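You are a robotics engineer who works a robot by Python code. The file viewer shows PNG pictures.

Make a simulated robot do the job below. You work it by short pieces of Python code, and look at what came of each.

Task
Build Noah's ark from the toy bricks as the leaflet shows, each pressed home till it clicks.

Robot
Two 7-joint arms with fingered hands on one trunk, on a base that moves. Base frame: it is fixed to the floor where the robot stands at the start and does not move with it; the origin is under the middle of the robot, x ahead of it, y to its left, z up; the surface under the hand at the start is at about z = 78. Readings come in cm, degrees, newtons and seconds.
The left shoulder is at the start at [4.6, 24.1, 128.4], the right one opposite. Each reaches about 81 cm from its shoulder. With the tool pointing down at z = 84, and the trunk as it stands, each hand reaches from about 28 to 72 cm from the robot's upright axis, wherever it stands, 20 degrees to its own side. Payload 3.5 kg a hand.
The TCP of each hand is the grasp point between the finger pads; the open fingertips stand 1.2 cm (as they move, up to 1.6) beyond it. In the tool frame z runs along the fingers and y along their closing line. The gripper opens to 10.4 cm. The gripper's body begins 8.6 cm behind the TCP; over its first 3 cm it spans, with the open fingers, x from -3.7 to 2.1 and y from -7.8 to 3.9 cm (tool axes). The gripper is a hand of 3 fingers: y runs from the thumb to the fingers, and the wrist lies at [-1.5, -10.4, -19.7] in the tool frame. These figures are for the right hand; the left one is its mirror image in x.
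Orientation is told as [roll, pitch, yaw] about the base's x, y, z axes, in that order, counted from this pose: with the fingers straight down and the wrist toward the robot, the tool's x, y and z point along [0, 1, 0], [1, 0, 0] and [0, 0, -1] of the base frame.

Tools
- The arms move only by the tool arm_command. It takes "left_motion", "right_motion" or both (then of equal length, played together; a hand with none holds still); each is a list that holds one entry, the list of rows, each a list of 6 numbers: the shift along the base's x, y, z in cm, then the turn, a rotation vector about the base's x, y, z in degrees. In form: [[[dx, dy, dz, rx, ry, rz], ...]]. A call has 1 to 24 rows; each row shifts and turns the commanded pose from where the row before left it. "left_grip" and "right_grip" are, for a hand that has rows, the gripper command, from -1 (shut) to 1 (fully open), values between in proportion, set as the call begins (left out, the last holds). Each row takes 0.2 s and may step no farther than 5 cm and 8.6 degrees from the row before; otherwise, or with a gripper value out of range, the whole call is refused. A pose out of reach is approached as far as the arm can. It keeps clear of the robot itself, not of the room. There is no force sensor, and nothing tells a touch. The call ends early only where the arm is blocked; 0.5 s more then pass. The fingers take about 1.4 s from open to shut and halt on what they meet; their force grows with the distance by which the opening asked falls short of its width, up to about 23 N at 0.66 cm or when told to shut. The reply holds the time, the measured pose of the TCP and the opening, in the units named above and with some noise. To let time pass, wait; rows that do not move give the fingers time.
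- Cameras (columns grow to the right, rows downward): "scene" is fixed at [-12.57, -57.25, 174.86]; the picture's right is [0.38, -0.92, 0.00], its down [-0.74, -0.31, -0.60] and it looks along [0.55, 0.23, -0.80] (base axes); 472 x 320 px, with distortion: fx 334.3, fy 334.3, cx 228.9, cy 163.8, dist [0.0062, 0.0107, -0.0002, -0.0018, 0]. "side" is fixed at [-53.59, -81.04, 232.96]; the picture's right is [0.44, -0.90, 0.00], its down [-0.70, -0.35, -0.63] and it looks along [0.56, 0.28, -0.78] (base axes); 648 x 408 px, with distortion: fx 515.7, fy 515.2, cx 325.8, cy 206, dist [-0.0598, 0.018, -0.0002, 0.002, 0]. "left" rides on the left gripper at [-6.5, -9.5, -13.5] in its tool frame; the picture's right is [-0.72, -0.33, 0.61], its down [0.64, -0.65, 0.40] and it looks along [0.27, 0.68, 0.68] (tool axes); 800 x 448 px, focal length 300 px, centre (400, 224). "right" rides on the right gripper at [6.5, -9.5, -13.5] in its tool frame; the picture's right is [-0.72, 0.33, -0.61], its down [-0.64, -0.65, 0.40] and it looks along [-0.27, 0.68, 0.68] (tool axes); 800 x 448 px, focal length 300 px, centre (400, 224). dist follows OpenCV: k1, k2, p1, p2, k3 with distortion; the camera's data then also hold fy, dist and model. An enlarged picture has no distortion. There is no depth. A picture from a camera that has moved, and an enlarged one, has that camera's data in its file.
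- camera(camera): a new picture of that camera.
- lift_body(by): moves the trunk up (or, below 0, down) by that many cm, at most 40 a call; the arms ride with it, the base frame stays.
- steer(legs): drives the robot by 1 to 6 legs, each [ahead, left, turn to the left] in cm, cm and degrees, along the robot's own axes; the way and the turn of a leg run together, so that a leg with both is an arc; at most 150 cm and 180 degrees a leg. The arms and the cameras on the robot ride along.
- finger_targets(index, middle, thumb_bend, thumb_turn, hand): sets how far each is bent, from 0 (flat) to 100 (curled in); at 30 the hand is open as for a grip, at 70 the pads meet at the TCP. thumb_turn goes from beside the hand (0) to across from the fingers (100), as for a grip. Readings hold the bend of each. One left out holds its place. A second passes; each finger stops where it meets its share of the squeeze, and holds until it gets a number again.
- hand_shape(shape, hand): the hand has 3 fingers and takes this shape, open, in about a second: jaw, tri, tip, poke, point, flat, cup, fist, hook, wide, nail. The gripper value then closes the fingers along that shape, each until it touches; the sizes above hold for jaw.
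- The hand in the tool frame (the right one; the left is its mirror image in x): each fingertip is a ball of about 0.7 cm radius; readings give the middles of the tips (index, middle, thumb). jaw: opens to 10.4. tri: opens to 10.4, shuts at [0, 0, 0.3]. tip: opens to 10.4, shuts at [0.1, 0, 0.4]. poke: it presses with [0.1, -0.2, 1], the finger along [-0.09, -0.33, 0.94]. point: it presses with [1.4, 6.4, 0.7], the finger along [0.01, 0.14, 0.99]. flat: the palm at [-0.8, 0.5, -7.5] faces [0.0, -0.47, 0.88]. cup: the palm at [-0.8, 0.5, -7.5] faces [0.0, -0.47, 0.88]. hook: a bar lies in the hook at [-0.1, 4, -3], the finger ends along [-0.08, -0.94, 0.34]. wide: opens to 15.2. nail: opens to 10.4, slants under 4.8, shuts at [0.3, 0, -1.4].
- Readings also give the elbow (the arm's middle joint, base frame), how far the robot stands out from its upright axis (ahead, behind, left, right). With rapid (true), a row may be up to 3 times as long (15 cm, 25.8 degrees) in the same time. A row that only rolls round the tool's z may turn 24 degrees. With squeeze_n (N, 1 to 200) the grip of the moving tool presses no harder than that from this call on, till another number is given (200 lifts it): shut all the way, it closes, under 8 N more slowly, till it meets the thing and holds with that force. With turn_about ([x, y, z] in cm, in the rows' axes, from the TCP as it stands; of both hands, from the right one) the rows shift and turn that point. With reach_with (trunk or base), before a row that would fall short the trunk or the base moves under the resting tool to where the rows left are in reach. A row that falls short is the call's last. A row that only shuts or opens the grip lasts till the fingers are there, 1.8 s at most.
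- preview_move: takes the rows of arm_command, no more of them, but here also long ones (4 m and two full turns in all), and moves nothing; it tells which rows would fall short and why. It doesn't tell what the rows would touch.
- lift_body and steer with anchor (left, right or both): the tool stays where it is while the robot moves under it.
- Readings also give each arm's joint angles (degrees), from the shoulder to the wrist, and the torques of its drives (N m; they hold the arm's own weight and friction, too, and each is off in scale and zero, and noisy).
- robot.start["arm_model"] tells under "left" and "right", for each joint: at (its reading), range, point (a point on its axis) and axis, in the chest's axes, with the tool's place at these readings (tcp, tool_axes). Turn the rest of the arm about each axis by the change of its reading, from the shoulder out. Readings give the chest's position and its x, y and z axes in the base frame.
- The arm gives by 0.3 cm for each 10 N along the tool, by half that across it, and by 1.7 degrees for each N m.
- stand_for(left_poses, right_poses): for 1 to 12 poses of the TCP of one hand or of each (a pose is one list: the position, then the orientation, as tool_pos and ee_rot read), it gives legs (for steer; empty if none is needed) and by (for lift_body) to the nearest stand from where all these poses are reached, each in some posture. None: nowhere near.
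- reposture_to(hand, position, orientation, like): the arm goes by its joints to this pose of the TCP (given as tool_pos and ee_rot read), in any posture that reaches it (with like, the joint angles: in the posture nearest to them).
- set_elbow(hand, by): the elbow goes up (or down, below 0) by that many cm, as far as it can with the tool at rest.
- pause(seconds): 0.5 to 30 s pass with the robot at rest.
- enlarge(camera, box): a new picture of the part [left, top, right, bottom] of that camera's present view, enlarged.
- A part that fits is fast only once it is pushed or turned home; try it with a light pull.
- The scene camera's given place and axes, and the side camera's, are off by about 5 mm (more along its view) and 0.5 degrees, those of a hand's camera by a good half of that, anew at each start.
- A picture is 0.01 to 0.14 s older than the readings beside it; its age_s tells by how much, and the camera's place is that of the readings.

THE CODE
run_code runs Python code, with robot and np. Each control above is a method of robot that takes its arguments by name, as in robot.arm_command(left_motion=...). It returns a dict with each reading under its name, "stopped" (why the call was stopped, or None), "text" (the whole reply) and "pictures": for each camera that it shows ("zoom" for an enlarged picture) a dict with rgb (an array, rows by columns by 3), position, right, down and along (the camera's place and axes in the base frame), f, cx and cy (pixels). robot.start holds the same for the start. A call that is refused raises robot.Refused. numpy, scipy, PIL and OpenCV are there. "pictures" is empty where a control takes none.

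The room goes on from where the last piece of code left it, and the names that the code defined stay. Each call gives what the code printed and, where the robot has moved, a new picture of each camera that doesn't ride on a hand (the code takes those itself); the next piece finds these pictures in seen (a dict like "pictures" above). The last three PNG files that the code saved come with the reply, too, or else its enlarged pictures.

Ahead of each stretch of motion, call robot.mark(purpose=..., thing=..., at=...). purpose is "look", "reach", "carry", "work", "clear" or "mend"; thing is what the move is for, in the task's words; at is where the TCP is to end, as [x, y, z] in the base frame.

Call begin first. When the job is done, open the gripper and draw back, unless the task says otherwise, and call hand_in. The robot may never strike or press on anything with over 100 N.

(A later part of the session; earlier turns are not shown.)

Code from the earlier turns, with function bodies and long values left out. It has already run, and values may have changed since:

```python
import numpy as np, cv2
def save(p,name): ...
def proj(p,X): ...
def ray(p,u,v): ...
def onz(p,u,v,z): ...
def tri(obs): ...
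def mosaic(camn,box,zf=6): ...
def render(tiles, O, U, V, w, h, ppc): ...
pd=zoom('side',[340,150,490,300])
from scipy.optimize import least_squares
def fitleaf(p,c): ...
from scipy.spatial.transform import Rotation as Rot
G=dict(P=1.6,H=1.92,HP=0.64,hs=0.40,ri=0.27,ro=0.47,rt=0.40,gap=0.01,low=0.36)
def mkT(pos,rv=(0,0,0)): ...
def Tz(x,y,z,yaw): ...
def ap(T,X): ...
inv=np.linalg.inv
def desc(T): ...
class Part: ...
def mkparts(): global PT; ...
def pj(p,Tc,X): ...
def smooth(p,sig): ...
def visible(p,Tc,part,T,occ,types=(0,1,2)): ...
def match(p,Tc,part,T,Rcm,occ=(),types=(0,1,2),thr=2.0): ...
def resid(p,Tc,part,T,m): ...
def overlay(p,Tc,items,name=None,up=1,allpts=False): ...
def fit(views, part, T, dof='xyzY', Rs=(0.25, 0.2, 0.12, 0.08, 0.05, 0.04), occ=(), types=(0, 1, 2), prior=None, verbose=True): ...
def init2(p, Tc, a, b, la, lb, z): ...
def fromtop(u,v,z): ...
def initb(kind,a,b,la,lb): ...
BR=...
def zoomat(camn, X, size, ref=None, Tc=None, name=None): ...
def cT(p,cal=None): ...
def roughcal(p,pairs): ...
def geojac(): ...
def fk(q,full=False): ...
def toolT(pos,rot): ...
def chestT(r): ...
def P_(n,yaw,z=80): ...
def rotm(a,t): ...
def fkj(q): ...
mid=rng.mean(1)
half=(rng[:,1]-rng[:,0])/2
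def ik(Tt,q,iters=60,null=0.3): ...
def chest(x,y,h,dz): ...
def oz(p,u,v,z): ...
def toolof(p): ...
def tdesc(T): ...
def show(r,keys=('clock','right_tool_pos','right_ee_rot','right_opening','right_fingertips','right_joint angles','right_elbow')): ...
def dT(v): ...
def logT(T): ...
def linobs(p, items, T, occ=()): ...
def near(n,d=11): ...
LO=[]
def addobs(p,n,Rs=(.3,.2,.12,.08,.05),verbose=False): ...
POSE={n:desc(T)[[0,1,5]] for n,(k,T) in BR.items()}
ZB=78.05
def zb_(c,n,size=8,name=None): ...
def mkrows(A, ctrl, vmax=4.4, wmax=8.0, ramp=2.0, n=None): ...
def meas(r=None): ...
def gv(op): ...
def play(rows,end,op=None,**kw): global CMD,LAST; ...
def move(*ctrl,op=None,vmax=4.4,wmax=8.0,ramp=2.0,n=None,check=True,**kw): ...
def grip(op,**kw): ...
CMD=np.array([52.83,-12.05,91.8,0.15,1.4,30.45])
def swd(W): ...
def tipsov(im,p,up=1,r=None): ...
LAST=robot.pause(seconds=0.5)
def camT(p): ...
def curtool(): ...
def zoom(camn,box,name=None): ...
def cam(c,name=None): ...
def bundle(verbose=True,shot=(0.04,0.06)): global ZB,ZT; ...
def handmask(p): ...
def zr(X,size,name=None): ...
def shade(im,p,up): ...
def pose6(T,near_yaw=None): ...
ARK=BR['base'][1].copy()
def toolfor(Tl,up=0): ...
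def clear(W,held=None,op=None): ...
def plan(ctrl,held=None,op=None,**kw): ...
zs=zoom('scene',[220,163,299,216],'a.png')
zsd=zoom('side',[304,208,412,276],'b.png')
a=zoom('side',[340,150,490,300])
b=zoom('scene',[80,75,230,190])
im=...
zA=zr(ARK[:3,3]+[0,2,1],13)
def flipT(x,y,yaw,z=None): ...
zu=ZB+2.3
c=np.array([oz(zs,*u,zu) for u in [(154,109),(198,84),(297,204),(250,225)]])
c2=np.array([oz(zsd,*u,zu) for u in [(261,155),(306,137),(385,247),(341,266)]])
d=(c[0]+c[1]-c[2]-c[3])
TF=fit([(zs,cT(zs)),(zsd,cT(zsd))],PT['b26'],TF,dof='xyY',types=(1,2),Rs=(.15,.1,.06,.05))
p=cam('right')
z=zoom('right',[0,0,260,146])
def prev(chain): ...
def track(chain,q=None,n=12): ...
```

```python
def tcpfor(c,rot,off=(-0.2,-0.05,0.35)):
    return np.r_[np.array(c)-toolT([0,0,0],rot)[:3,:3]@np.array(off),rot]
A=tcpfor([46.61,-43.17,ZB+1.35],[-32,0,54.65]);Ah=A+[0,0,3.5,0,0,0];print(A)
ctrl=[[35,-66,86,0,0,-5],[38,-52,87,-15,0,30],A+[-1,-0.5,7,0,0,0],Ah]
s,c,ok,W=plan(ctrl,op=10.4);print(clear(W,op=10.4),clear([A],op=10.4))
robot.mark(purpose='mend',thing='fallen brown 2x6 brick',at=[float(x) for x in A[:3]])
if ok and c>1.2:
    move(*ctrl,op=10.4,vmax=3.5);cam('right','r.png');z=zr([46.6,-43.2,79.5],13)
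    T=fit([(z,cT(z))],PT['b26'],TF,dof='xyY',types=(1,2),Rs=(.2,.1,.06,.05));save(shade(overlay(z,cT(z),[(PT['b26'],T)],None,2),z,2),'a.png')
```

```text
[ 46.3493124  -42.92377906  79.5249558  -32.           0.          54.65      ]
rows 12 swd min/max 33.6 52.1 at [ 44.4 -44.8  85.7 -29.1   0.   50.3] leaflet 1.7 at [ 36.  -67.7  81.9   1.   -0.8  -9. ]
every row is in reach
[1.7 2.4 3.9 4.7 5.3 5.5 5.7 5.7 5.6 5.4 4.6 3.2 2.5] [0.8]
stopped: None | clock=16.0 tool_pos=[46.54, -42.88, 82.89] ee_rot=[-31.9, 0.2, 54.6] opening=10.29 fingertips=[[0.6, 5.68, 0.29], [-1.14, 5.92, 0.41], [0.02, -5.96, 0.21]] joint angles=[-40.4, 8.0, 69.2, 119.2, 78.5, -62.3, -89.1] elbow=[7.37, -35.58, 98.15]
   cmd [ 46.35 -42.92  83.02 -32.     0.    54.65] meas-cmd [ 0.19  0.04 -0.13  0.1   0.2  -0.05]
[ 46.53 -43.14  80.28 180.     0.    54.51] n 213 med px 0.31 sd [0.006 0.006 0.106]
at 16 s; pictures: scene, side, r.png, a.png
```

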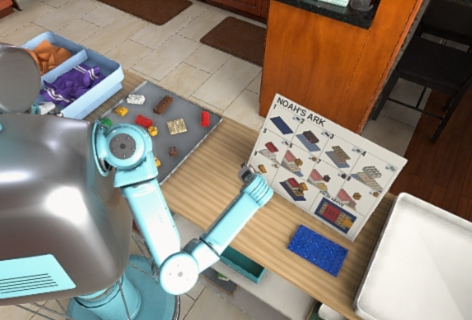

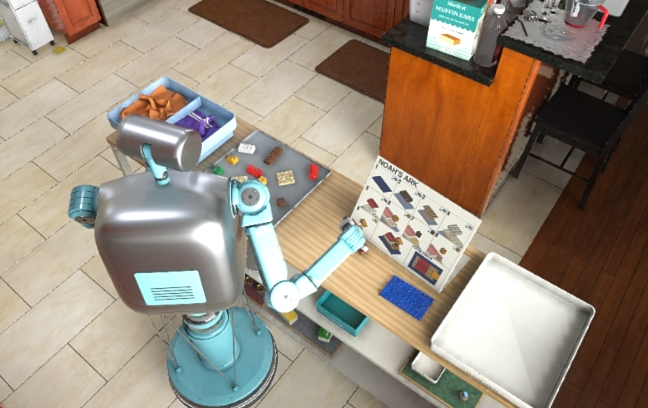

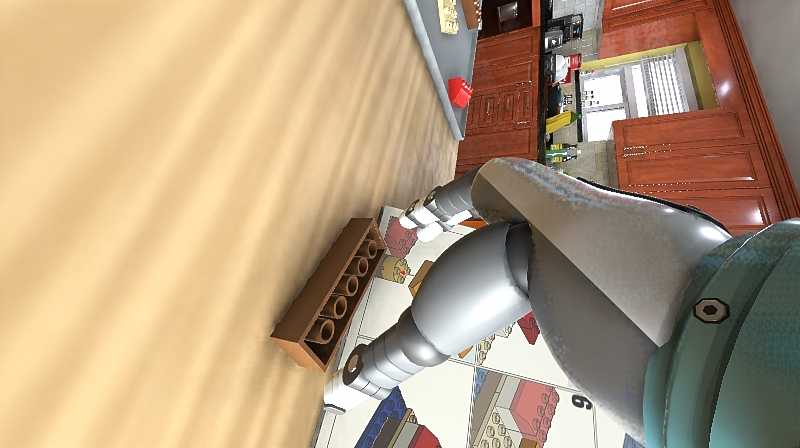

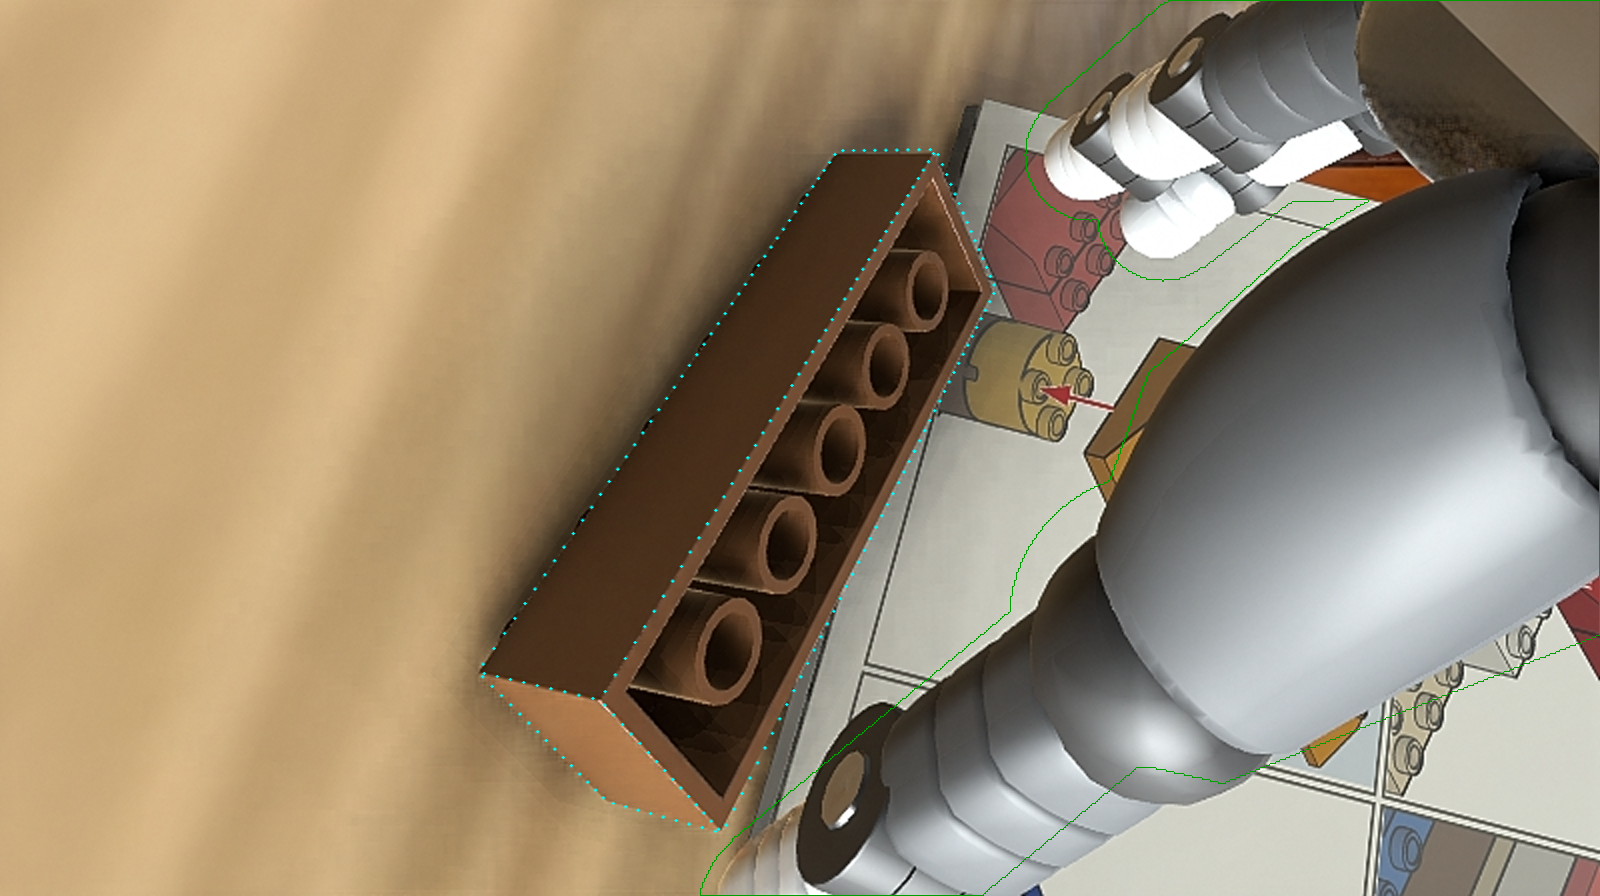

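```python
T=fit([(z,cT(z))],PT['b26'],T,dof='xyzY',types=(1,2),Rs=(.1,.06,.05))
err=meas()-CMD
A=tcpfor(ap(T,[0,0,G['H']/2]),[-32,0,54.5]);print(A)
move(A-err,vmax=1.5)
grip(0,squeeze_n=10)
def held(part,Tg,size=11,types=(0,1,2),Rs=(.3,.2,.12,.08,.05,.04),name=None,prior=(.5,.5,.5,5,5,5)):
    cam('right');z=zr(ap(Tg,[0,0,1]),size)
    T=fit([(z,cT(z))],part,Tg,dof='xyzRPY',types=types,prior=prior,Rs=Rs);Hn=inv(curtool())@T
    if name: save(shade(overlay(z,cT(z),[(part,T)],None,2),z,2),name)
    print('   in tool',desc(Hn));return Hn
H1=held(PT['b26'],T,13,(1,2),name='a.png')
move(CMD+[-0.5,0,1.5,0,0,0],vmax=1.5)
H2=held(PT['b26'],curtool()@H1,13,(1,2),name='b.png');print(np.round(logT(inv(H1)@H2),2))
```

```text
[ 46.65 -43.17  80.16 180.     0.    54.57] n 213 med px 0.25 sd [0.021 0.006 0.018 0.099]
[ 46.3899509  -42.92492905  79.40984931 -32.           0.          54.5       ]
stopped: None | clock=17.3 tool_pos=[46.24, -42.95, 79.71] ee_rot=[-32.3, -0.4, 54.5] opening=10.37 fingertips=[[0.56, 5.77, 0.27], [-1.14, 5.92, 0.41], [0.03, -6.01, 0.32]] joint angles=[-37.7, 5.7, 66.7, 114.8, 78.1, -60.4, -95.4] elbow=[7.6, -33.96, 96.44]
   cmd [ 46.2  -42.97  79.54 -32.1   -0.2   54.55] meas-cmd [ 0.04  0.02  0.17 -0.2  -0.2  -0.05]
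stopped: None | clock=18.1 tool_pos=[46.2, -42.96, 79.67] ee_rot=[-32.3, -0.3, 54.6] opening=9.99 fingertips=[[0.55, 5.92, 0.3], [-1.1, 5.28, 0.39], [-0.07, -6.02, 0.11]] joint angles=[-37.7, 5.7, 66.7, 114.8, 78.0, -60.5, -95.3] elbow=[7.6, -33.96, 96.44]
   cmd [ 46.2  -42.97  79.54 -32.1   -0.2   54.55] meas-cmd [ 0.    0.01  0.13 -0.2  -0.1   0.05]
[  46.24  -43.37   80.44 -177.08   -0.5    55.51] n 108 med px 0.18 sd [0.057 0.024 0.034 0.612 0.271 0.823]
   in tool [-0.64 -0.31 -0.5  35.22  0.65 89.34]
stopped: None | clock=19.2 tool_pos=[45.77, -42.93, 81.0] ee_rot=[-32.3, -0.2, 54.6] opening=9.43 fingertips=[[0.6, 5.44, 0.42], [-1.1, 5.28, 0.39], [-0.06, -5.56, 0.28]] joint angles=[-39.1, 5.6, 68.2, 116.9, 78.8, -61.4, -93.7] elbow=[6.93, -34.46, 97.37]
   cmd [ 45.7  -42.97  81.04 -32.1   -0.2   54.55] meas-cmd [ 0.07  0.04 -0.04 -0.2   0.    0.05]
[ 46.07 -43.36  81.52 176.15   0.66  54.62] n 104 med px 0.14 sd [0.079 0.021 0.052 0.714 0.292 0.763]
   in tool [-0.69 -0.17 -0.18 28.45 -0.72 89.52]
[ 0.13  0.24  0.24 -6.77 -1.07  0.88]
at 19 s; pictures: scene, side, a.png, b.png
```

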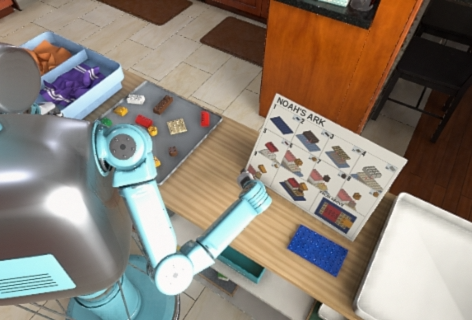

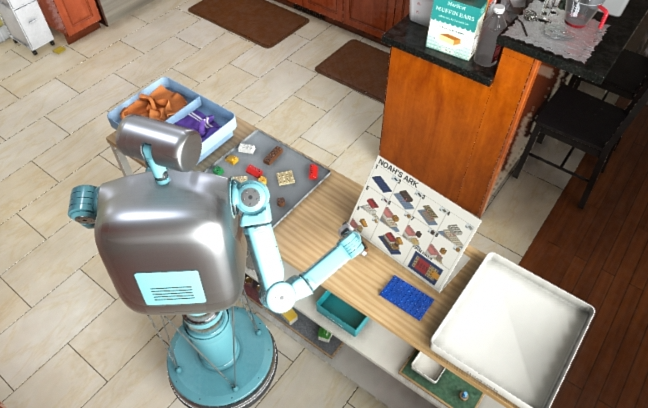

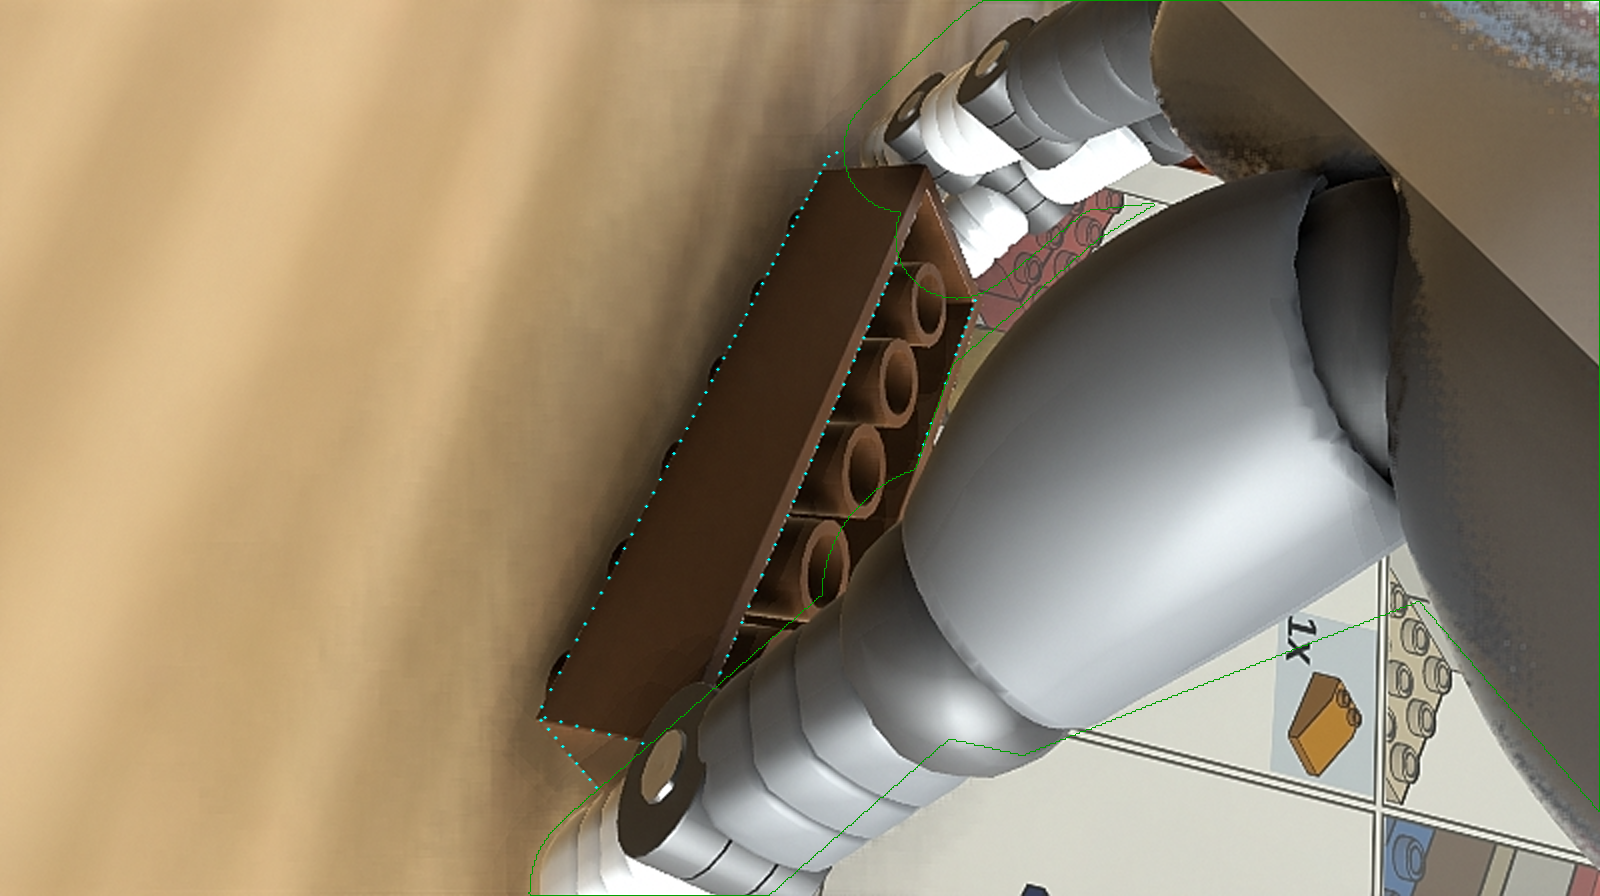

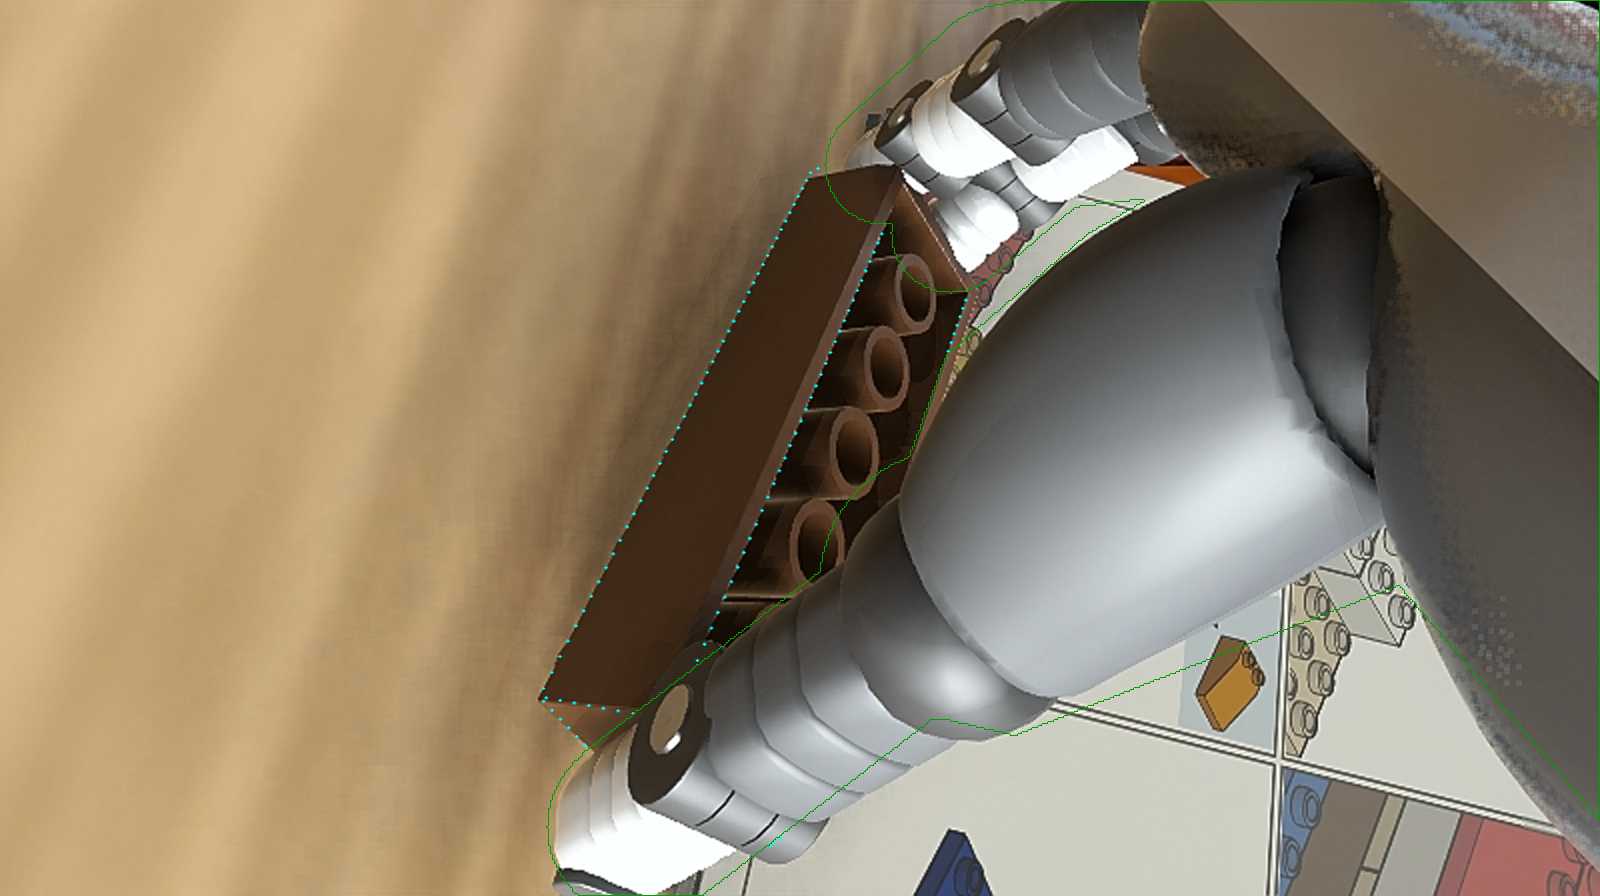

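```python
def under(part,wall=0.29,rt=0.645):
    q=Part(part.kind,part.nx,part.ny,part.h);a=part.nx*.8-G['gap']-wall;b=part.ny*.8-G['gap']-wall;P=[];Tn=[]
    for x in np.arange(-a+.2,a-.1,.2):
        for s in(-1,1): P.append((x,s*b,0));Tn.append((1,0,0))
    for y in np.arange(-b+.2,b-.1,.2):
        for s in(-1,1): P.append((s*a,y,0));Tn.append((0,1,0))
    for i in range(part.nx-1):
        for k in np.linspace(0,2*np.pi,20,endpoint=False): P.append(((i-(part.nx-2)/2)*1.6+rt*np.cos(k),rt*np.sin(k),0));Tn.append((-np.sin(k),np.cos(k),0))
    q.pts=np.vstack([q.pts,P]);q.tan=np.vstack([q.tan,Tn]);q.typ=np.r_[q.typ,[3]*len(P)];return q
U26=under(PT['b26'])
zh=z;T=fit([(zh,cT(zh))],U26,T,dof='xyzY',types=(1,2,3),Rs=(.08,.06,.05))
save(shade(overlay(zh,cT(zh),[(U26,T)],None,2),zh,2),'a.png')
Tl=Tz(0,0,G['H']+G['hs'],0)@mkT([0,0,0],[180,0,0])
_m=match
def match(p,Tc,part,T,Rcm,occ=(),types=(0,1,2,3),thr=2.0): return _m(p,Tc,part,T,Rcm,occ,types,thr)
for p,Tq in((zh,T),(zs,TF),(zsd,TF)):
    o=linobs(p,[(U26,Tl)],Tq@inv(Tl));o['obj']='baseF';LO.append(o)
POSE['baseF']=np.array([46.6,-43.17,54.6]);bundle()
H2=held(U26,curtool()@H2@mkT([0,0,0],[3,0,0]),13,(1,2,3),Rs=(.2,.15,.1,.08,.05),name='b.png')
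```

```text
[ 46.64 -43.17  80.17 180.     0.    54.55] n 423 med px 0.17 sd [0.018 0.004 0.013 0.073]
side [ 0.077 -0.086  0.082  0.062 -0.306 -0.308] [0.155 0.121 0.121 0.034 0.045 0.036]
scene [-0.284  0.289 -0.299  0.175  0.229 -0.045] [0.086 0.073 0.109 0.029 0.039 0.034]
left [ 0.094 -0.015  0.253  0.139  0.056  0.067] [0.066 0.053 0.098 0.05  0.05  0.052]
right [-0.04  -0.144 -0.144  0.019  0.107 -0.134] [0.07  0.04  0.091 0.04  0.036 0.041]
ZT,ZB [78.34  77.924] [0.103 0.103]
res [0.8 1.4 0.9 1.3 1.1 0.8 1.3 1.9 1.3 1.1 1.2 0.7 1.2 0.9 0.6 0.7 1.9 1.  1.3 0.6 2.  1.  1.4 1.3 0.7 1.2 1.  1.2 1.5 1.1 1.4 1.8 1.7 1.4 1.  1.  2.5 0.8 0.7 1.6 1.  2.1 1.7 1.1 1.5 1.  0.7 1.  1.3
 1.4 1.5 1.6 1.5 1.9 0.6 1.3 2.7 1.  1.2 1.4 1.3 2.2 0.7 2.2 2.  1.4 1.4 0.7 1.7 1.7 1.9 0.4 0.8 1.1 1.3]
shots [[-0.09 -0.04  0.09  0.04 -0.02 -0.05]
 [ 0.01  0.02  0.02 -0.01  0.   -0.  ]
 [ 0.05 -0.01 -0.    0.   -0.07  0.02]
 [-0.01 -0.01 -0.04 -0.   -0.01 -0.01]
 [-0.04  0.01  0.01  0.01  0.07 -0.02]
 [ 0.05 -0.   -0.01  0.05  0.01 -0.04]
 [ 0.06  0.05 -0.04  0.02 -0.01  0.13]
 [-0.01 -0.01 -0.03 -0.1   0.01 -0.03]]
[ 45.92 -43.33  81.64 175.15   0.91  54.22] n 191 med px 0.31 sd [0.059 0.011 0.036 0.57  0.288 0.627]
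   in tool [-0.64 -0.24 -0.35 27.46 -1.15 89.73]
at 19 s; pictures: a.png, b.png
```

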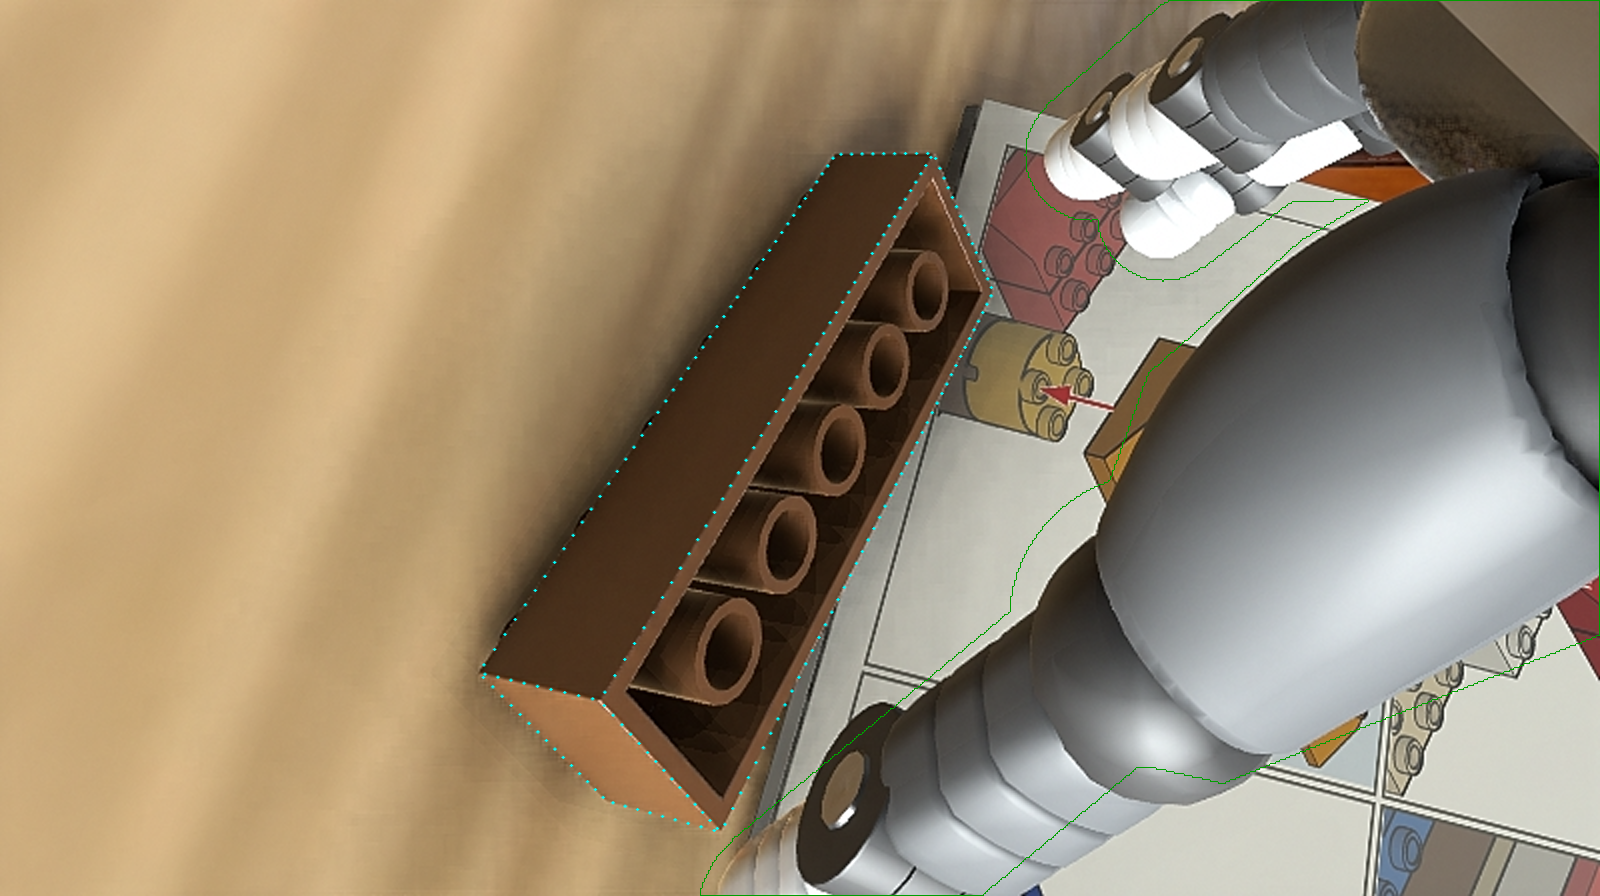

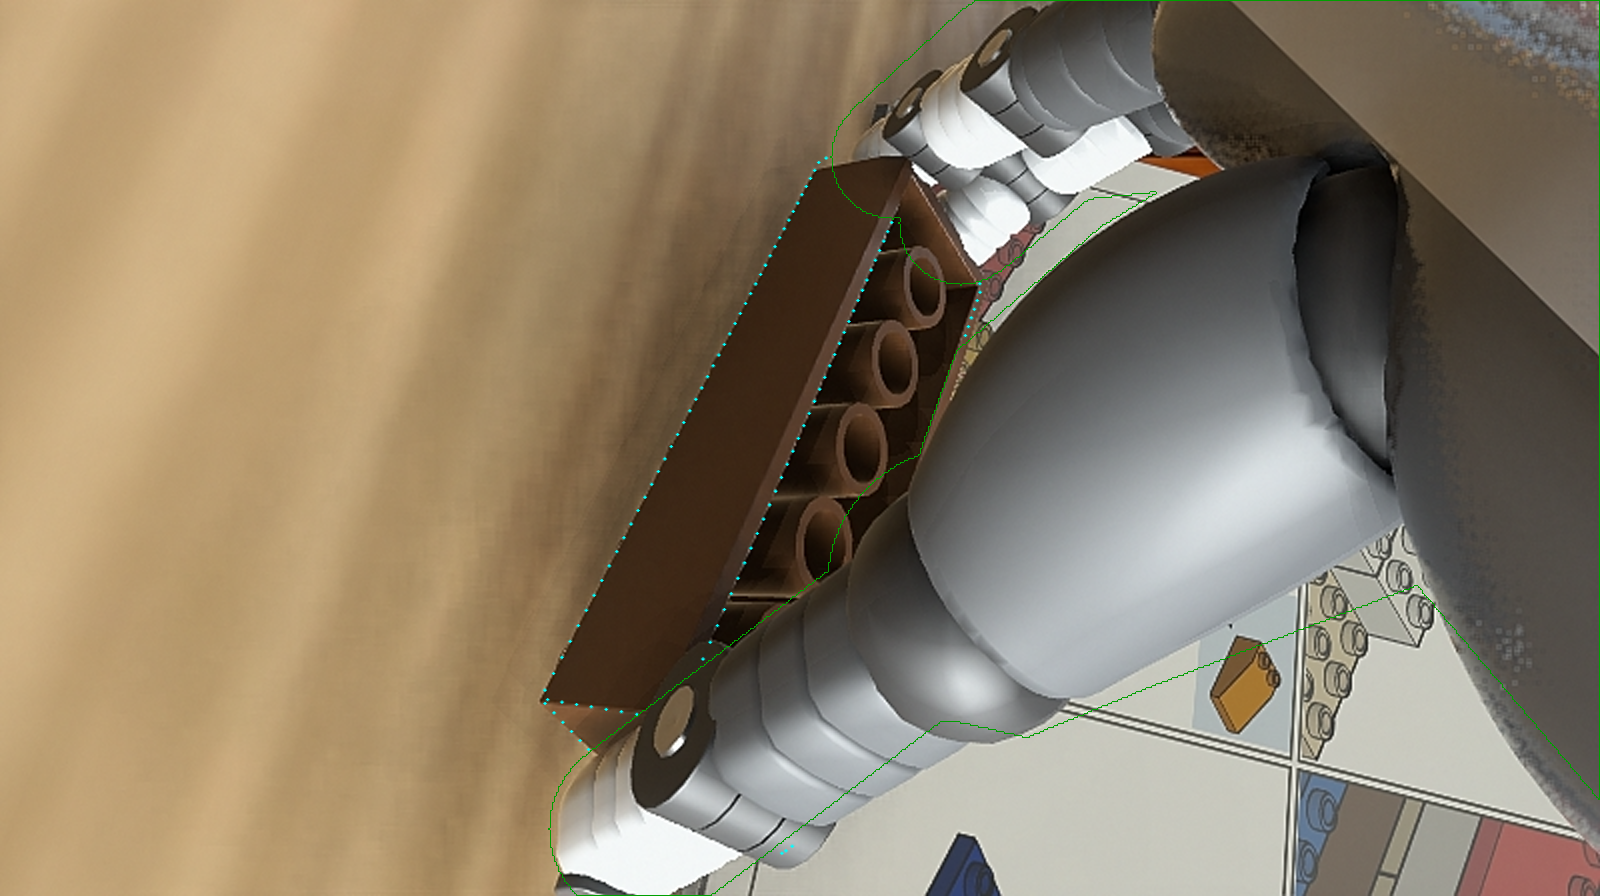

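```python
_v=visible
def visible(p,Tc,part,T,occ,types=(0,1,2,3)): return _v(p,Tc,part,T,occ,types)
def pnp(p,Tg,pairs,up=2):
    Tc=cT(p);L=np.array([a for a,b in pairs],float);U=np.array([b for a,b in pairs],float)/up
    s=least_squares(lambda x:np.r_[(pj(p,Tc,ap(Tg@dT(x),L))-U).ravel(),x*.01],np.zeros(6));print('pnp res',np.round(np.abs(s.fun).max(),1));return Tg@dT(s.x)
HL={}
def held(part,Tg,size=11,types=(0,1,2,3),Rs=(.3,.2,.12,.08,.05,.04),name=None,prior=(.5,.5,.5,5,5,5),z=None):
    if z is None: cam('right');z=zr(ap(Tg,[0,0,1]),size)
    HL['z']=z;T=fit([(z,cT(z))],part,Tg,dof='xyzRPY',types=types,prior=prior,Rs=Rs);Hn=inv(curtool())@T
    if name: save(shade(overlay(z,cT(z),[(part,T)],None,2),z,2),name)
    print('   in tool',desc(Hn));return Hn
Tg=curtool()@held.__defaults__[0] if False else None
# the same picture as last time
Tprev=curtool()@mkT([-0.69,-0.17,-0.18])@np.block([[Rot.from_euler('xyz',[28.45,-0.72,89.52],degrees=True).as_matrix(),np.zeros((3,1))],[np.zeros((1,3)),np.ones((1,1))]])@mkT([0,0,0],[3,0,0])
cam('right');z=zr(ap(Tprev,[0,0,1]),13)
Tg=pnp(z,Tprev,[((4.77,-1.57,0),(908,158)),((4.77,1.57,0),(979,285)),((4.77,-1.57,1.89),(815,170)),((-4.77,-1.57,1.89),(540,701)),((3.2,0,0),(923,286)),((1.6,0,0),(894,364)),((0,0,0),(861,447)),((-1.6,0,0),(824,541))])
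H2=held(U26,Tg,z=z,Rs=(.08,.06,.05),name='b.png')
```

```text
pnp res 2.8
[ 46.04 -43.29  81.53 167.93   0.74  54.44] n 214 med px 0.12 sd [0.041 0.007 0.024 0.307 0.205 0.344]
   in tool [-0.65 -0.14 -0.21 20.23 -0.88 89.63]
at 19 s; pictures: b.png
```

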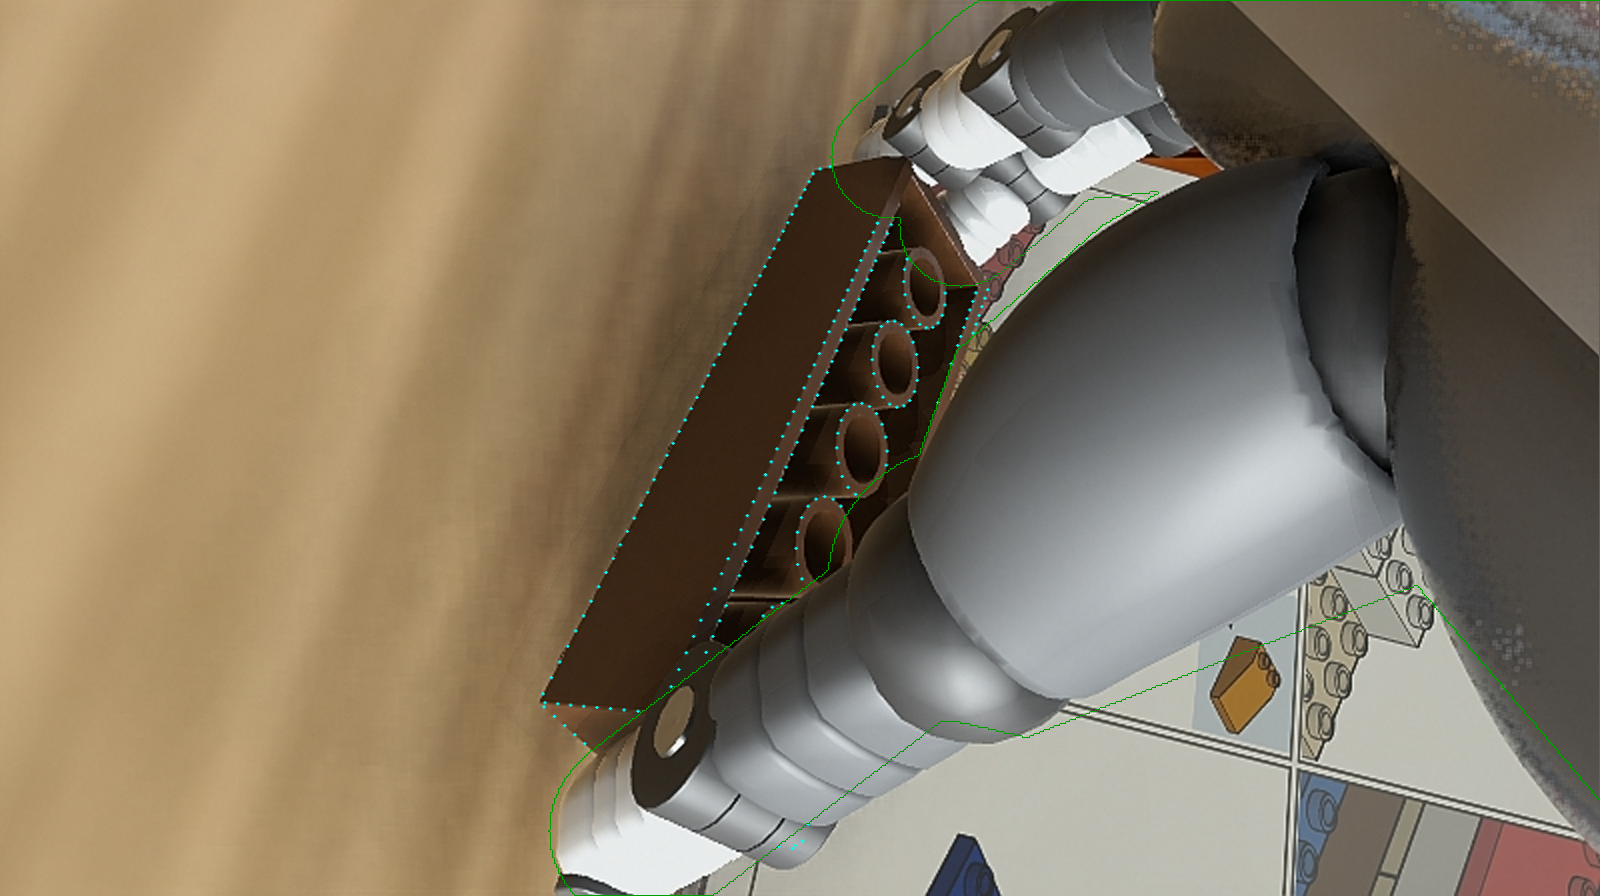

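```python
def lowest(w,part,Hn):
    T=toolT(w[:3],w[3:]);return ap(T@Hn,np.vstack([part.V,np.c_[part.studs,np.full(len(part.studs),part.h+.4)]]))[:,2].min(),ap(T,LAST['right_fingertips'])[:,2].min()
B=np.array([38.5,-44,81.0,62,0,-8]);print(lowest(B,U26,H2),desc(toolT(B[:3],B[3:])@H2))
ctrl=[[42,-43.5,81.8,0,0,30],B]
s,c,ok,W=plan(ctrl,(U26,H2),wmax=7);print(np.round([lowest(w,U26,H2) for w in W],1).T)
if ok:
    robot.mark(purpose='mend',thing='fallen brown 2x6 brick',at=[38.5,-44,80.3])
    move(*ctrl,wmax=7)
    H3=held(U26,curtool()@H2,13,name='b.png');print(np.round(logT(inv(H2)@H3),2));cam('right','r.png')
```

```text
(np.float64(78.7053503945077), np.float64(79.84566373836869)) [ 38.3  -44.47  80.53 -97.77   0.09  -7.05]
rows 19 swd min/max 35.0 51.2 at [ 45.1 -43.1  81.2 -26.8  -0.2  50.5] leaflet 2.0 at [ 45.7 -43.   81.  -32.1  -0.2  54.6]
every row is in reach
[[79.1 79.1 79.2 79.3 79.3 79.2 79.2 79.1 79.1 79.  78.9 78.8 78.7 78.7 78.7 78.6 78.6 78.7 78.7 78.7]
 [80.4 80.4 80.5 80.6 80.7 80.8 80.9 81.  80.9 80.8 80.7 80.6 80.5 80.4 80.2 80.1 80.  79.9 79.9 79.8]]
stopped: None | clock=23.3 tool_pos=[38.44, -44.03, 81.06] ee_rot=[61.8, 0.2, -8.3] opening=9.42 fingertips=[[0.59, 5.27, 0.39], [-1.2, 5.2, 0.53], [0.16, -5.7, 0.32]] joint angles=[-33.6, 15.6, 77.8, 68.9, 112.3, -91.2, -31.2] elbow=[11.92, -37.12, 96.96]
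   cmd [ 38.5 -44.   81.   62.    0.   -8. ] meas-cmd [-0.06 -0.03  0.06 -0.2   0.2  -0.3 ]
[ 38.21 -44.47  80.59 -97.08   0.72  -7.47] n 211 med px 0.17 sd [0.027 0.023 0.033 0.257 0.334 0.291]
   in tool [-0.64 -0.16 -0.19 21.11 -0.98 90.07]
[-0.02 -0.01  0.02  0.89  0.06  0.44]
at 23 s; pictures: scene, side, b.png, r.png
```

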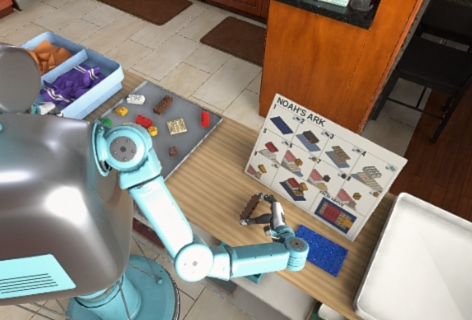

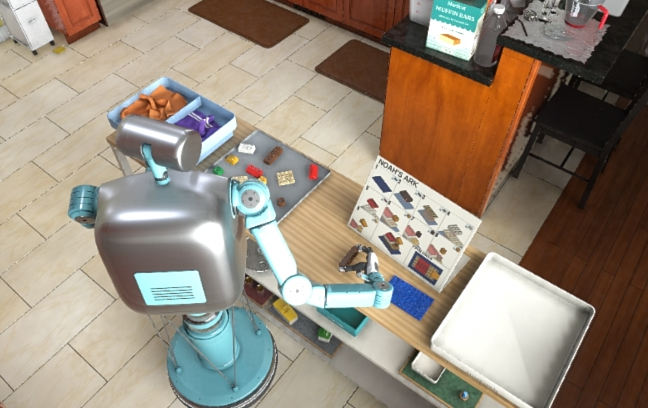

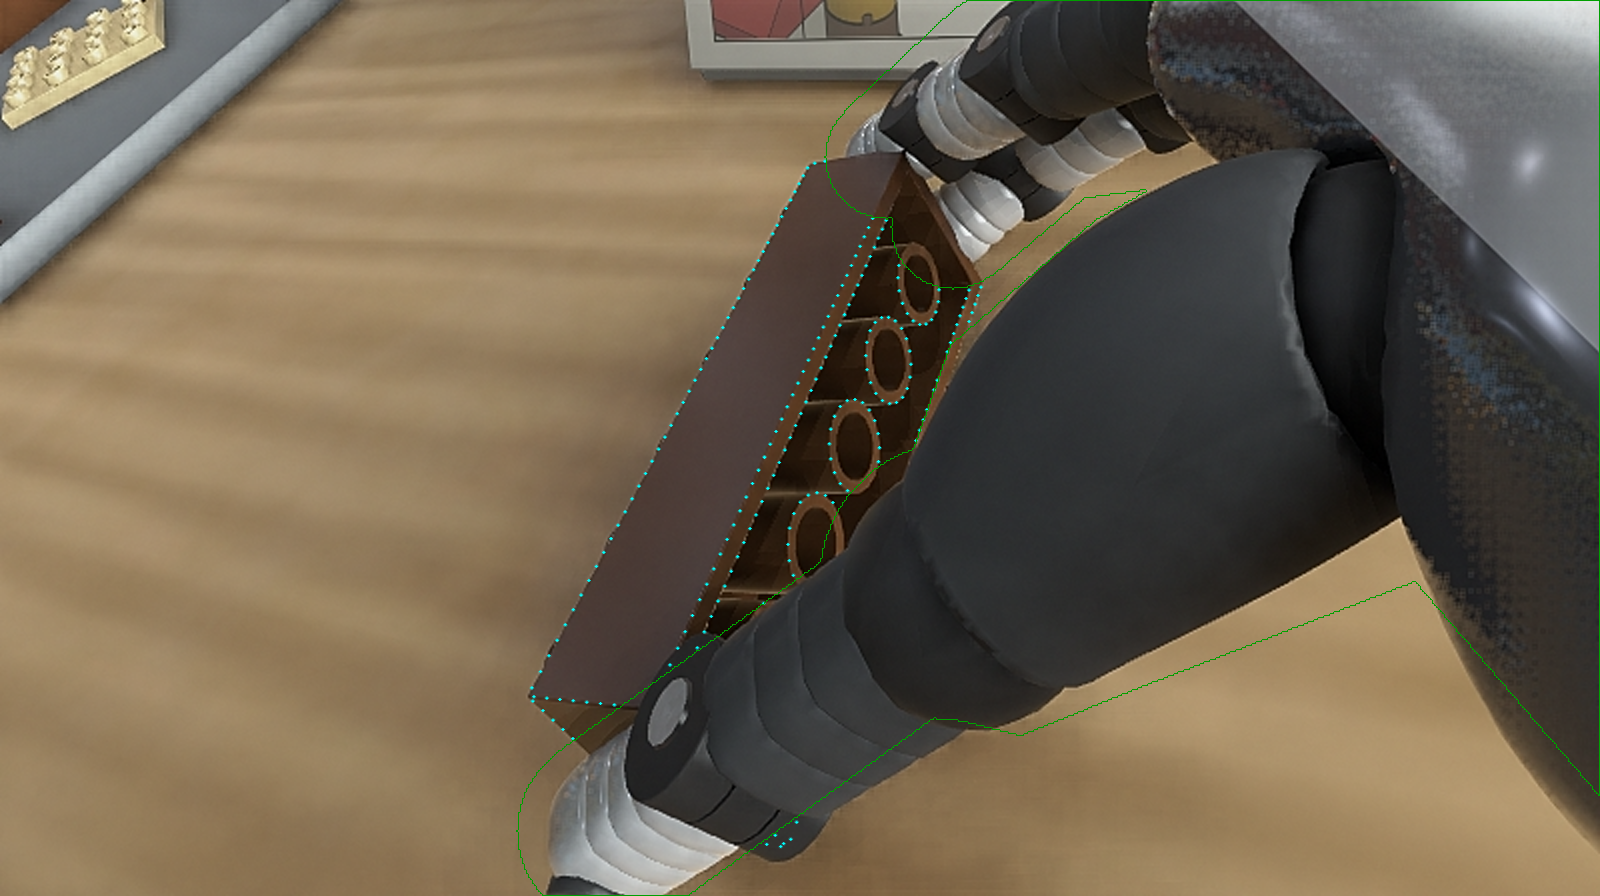

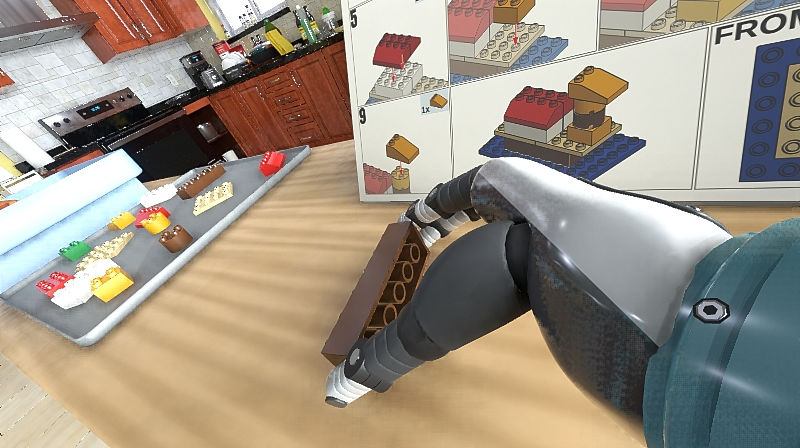

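```python
lo=lowest(meas(),U26,H3);print(lo)
move(CMD+[0,0,77.98-lo[0],1,-0.5,0],vmax=1.0)
grip(10.4)
cam('right');Tg=curtool()@H3;Ts=Tz(Tg[0,3],Tg[1,3],ZB+1.573,desc(Tg)[5])@mkT([0,0,0],[-90,0,0])
z=zr(ap(Ts,[0,0,1]),13);Ts=fit([(z,cT(z))],U26,Ts,dof='xyzY',types=(0,1,2,3));save(shade(overlay(z,cT(z),[(U26,Ts)],None,2),z,2),'a.png')
Cp=tcpfor(ap(Ts,[0,0,0.95])+[0,0,0.15],[-48,0,desc(Ts)[5]]);print(Cp)
```

```text
(np.float64(78.7385194459212), np.float64(79.73384053366362))
stopped: None | clock=24.1 tool_pos=[38.65, -43.98, 80.25] ee_rot=[62.6, -0.4, -8.2] opening=9.43 fingertips=[[0.59, 5.27, 0.39], [-1.2, 5.2, 0.53], [0.16, -5.7, 0.32]] joint angles=[-32.6, 16.3, 77.4, 65.9, 112.4, -91.9, -33.2] elbow=[12.35, -37.29, 96.42]
   cmd [ 38.5  -44.    80.24  63.    -0.5   -8.  ] meas-cmd [ 0.15  0.02  0.01 -0.4   0.1  -0.2 ]
stopped: None | clock=25.3 tool_pos=[38.64, -43.98, 80.24] ee_rot=[62.6, -0.4, -8.2] opening=9.72 fingertips=[[0.54, 5.73, 0.23], [-1.09, 5.63, 0.49], [0.11, -6.05, 0.1]] joint angles=[-32.6, 16.3, 77.4, 66.0, 112.4, -91.9, -33.1] elbow=[12.35, -37.29, 96.42]
   cmd [ 38.5  -44.    80.24  63.    -0.5   -8.  ] meas-cmd [ 0.14  0.02 -0.   -0.4   0.1  -0.2 ]
[ 38.13 -44.47  79.92 -90.     0.    -5.37] n 205 med px 0.71 sd [0.031 0.031 0.042 0.162]
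[ 38.30394674 -43.1401346   80.15460905 -48.           0.          -5.37      ]
at 25 s; pictures: scene, side, a.png
```

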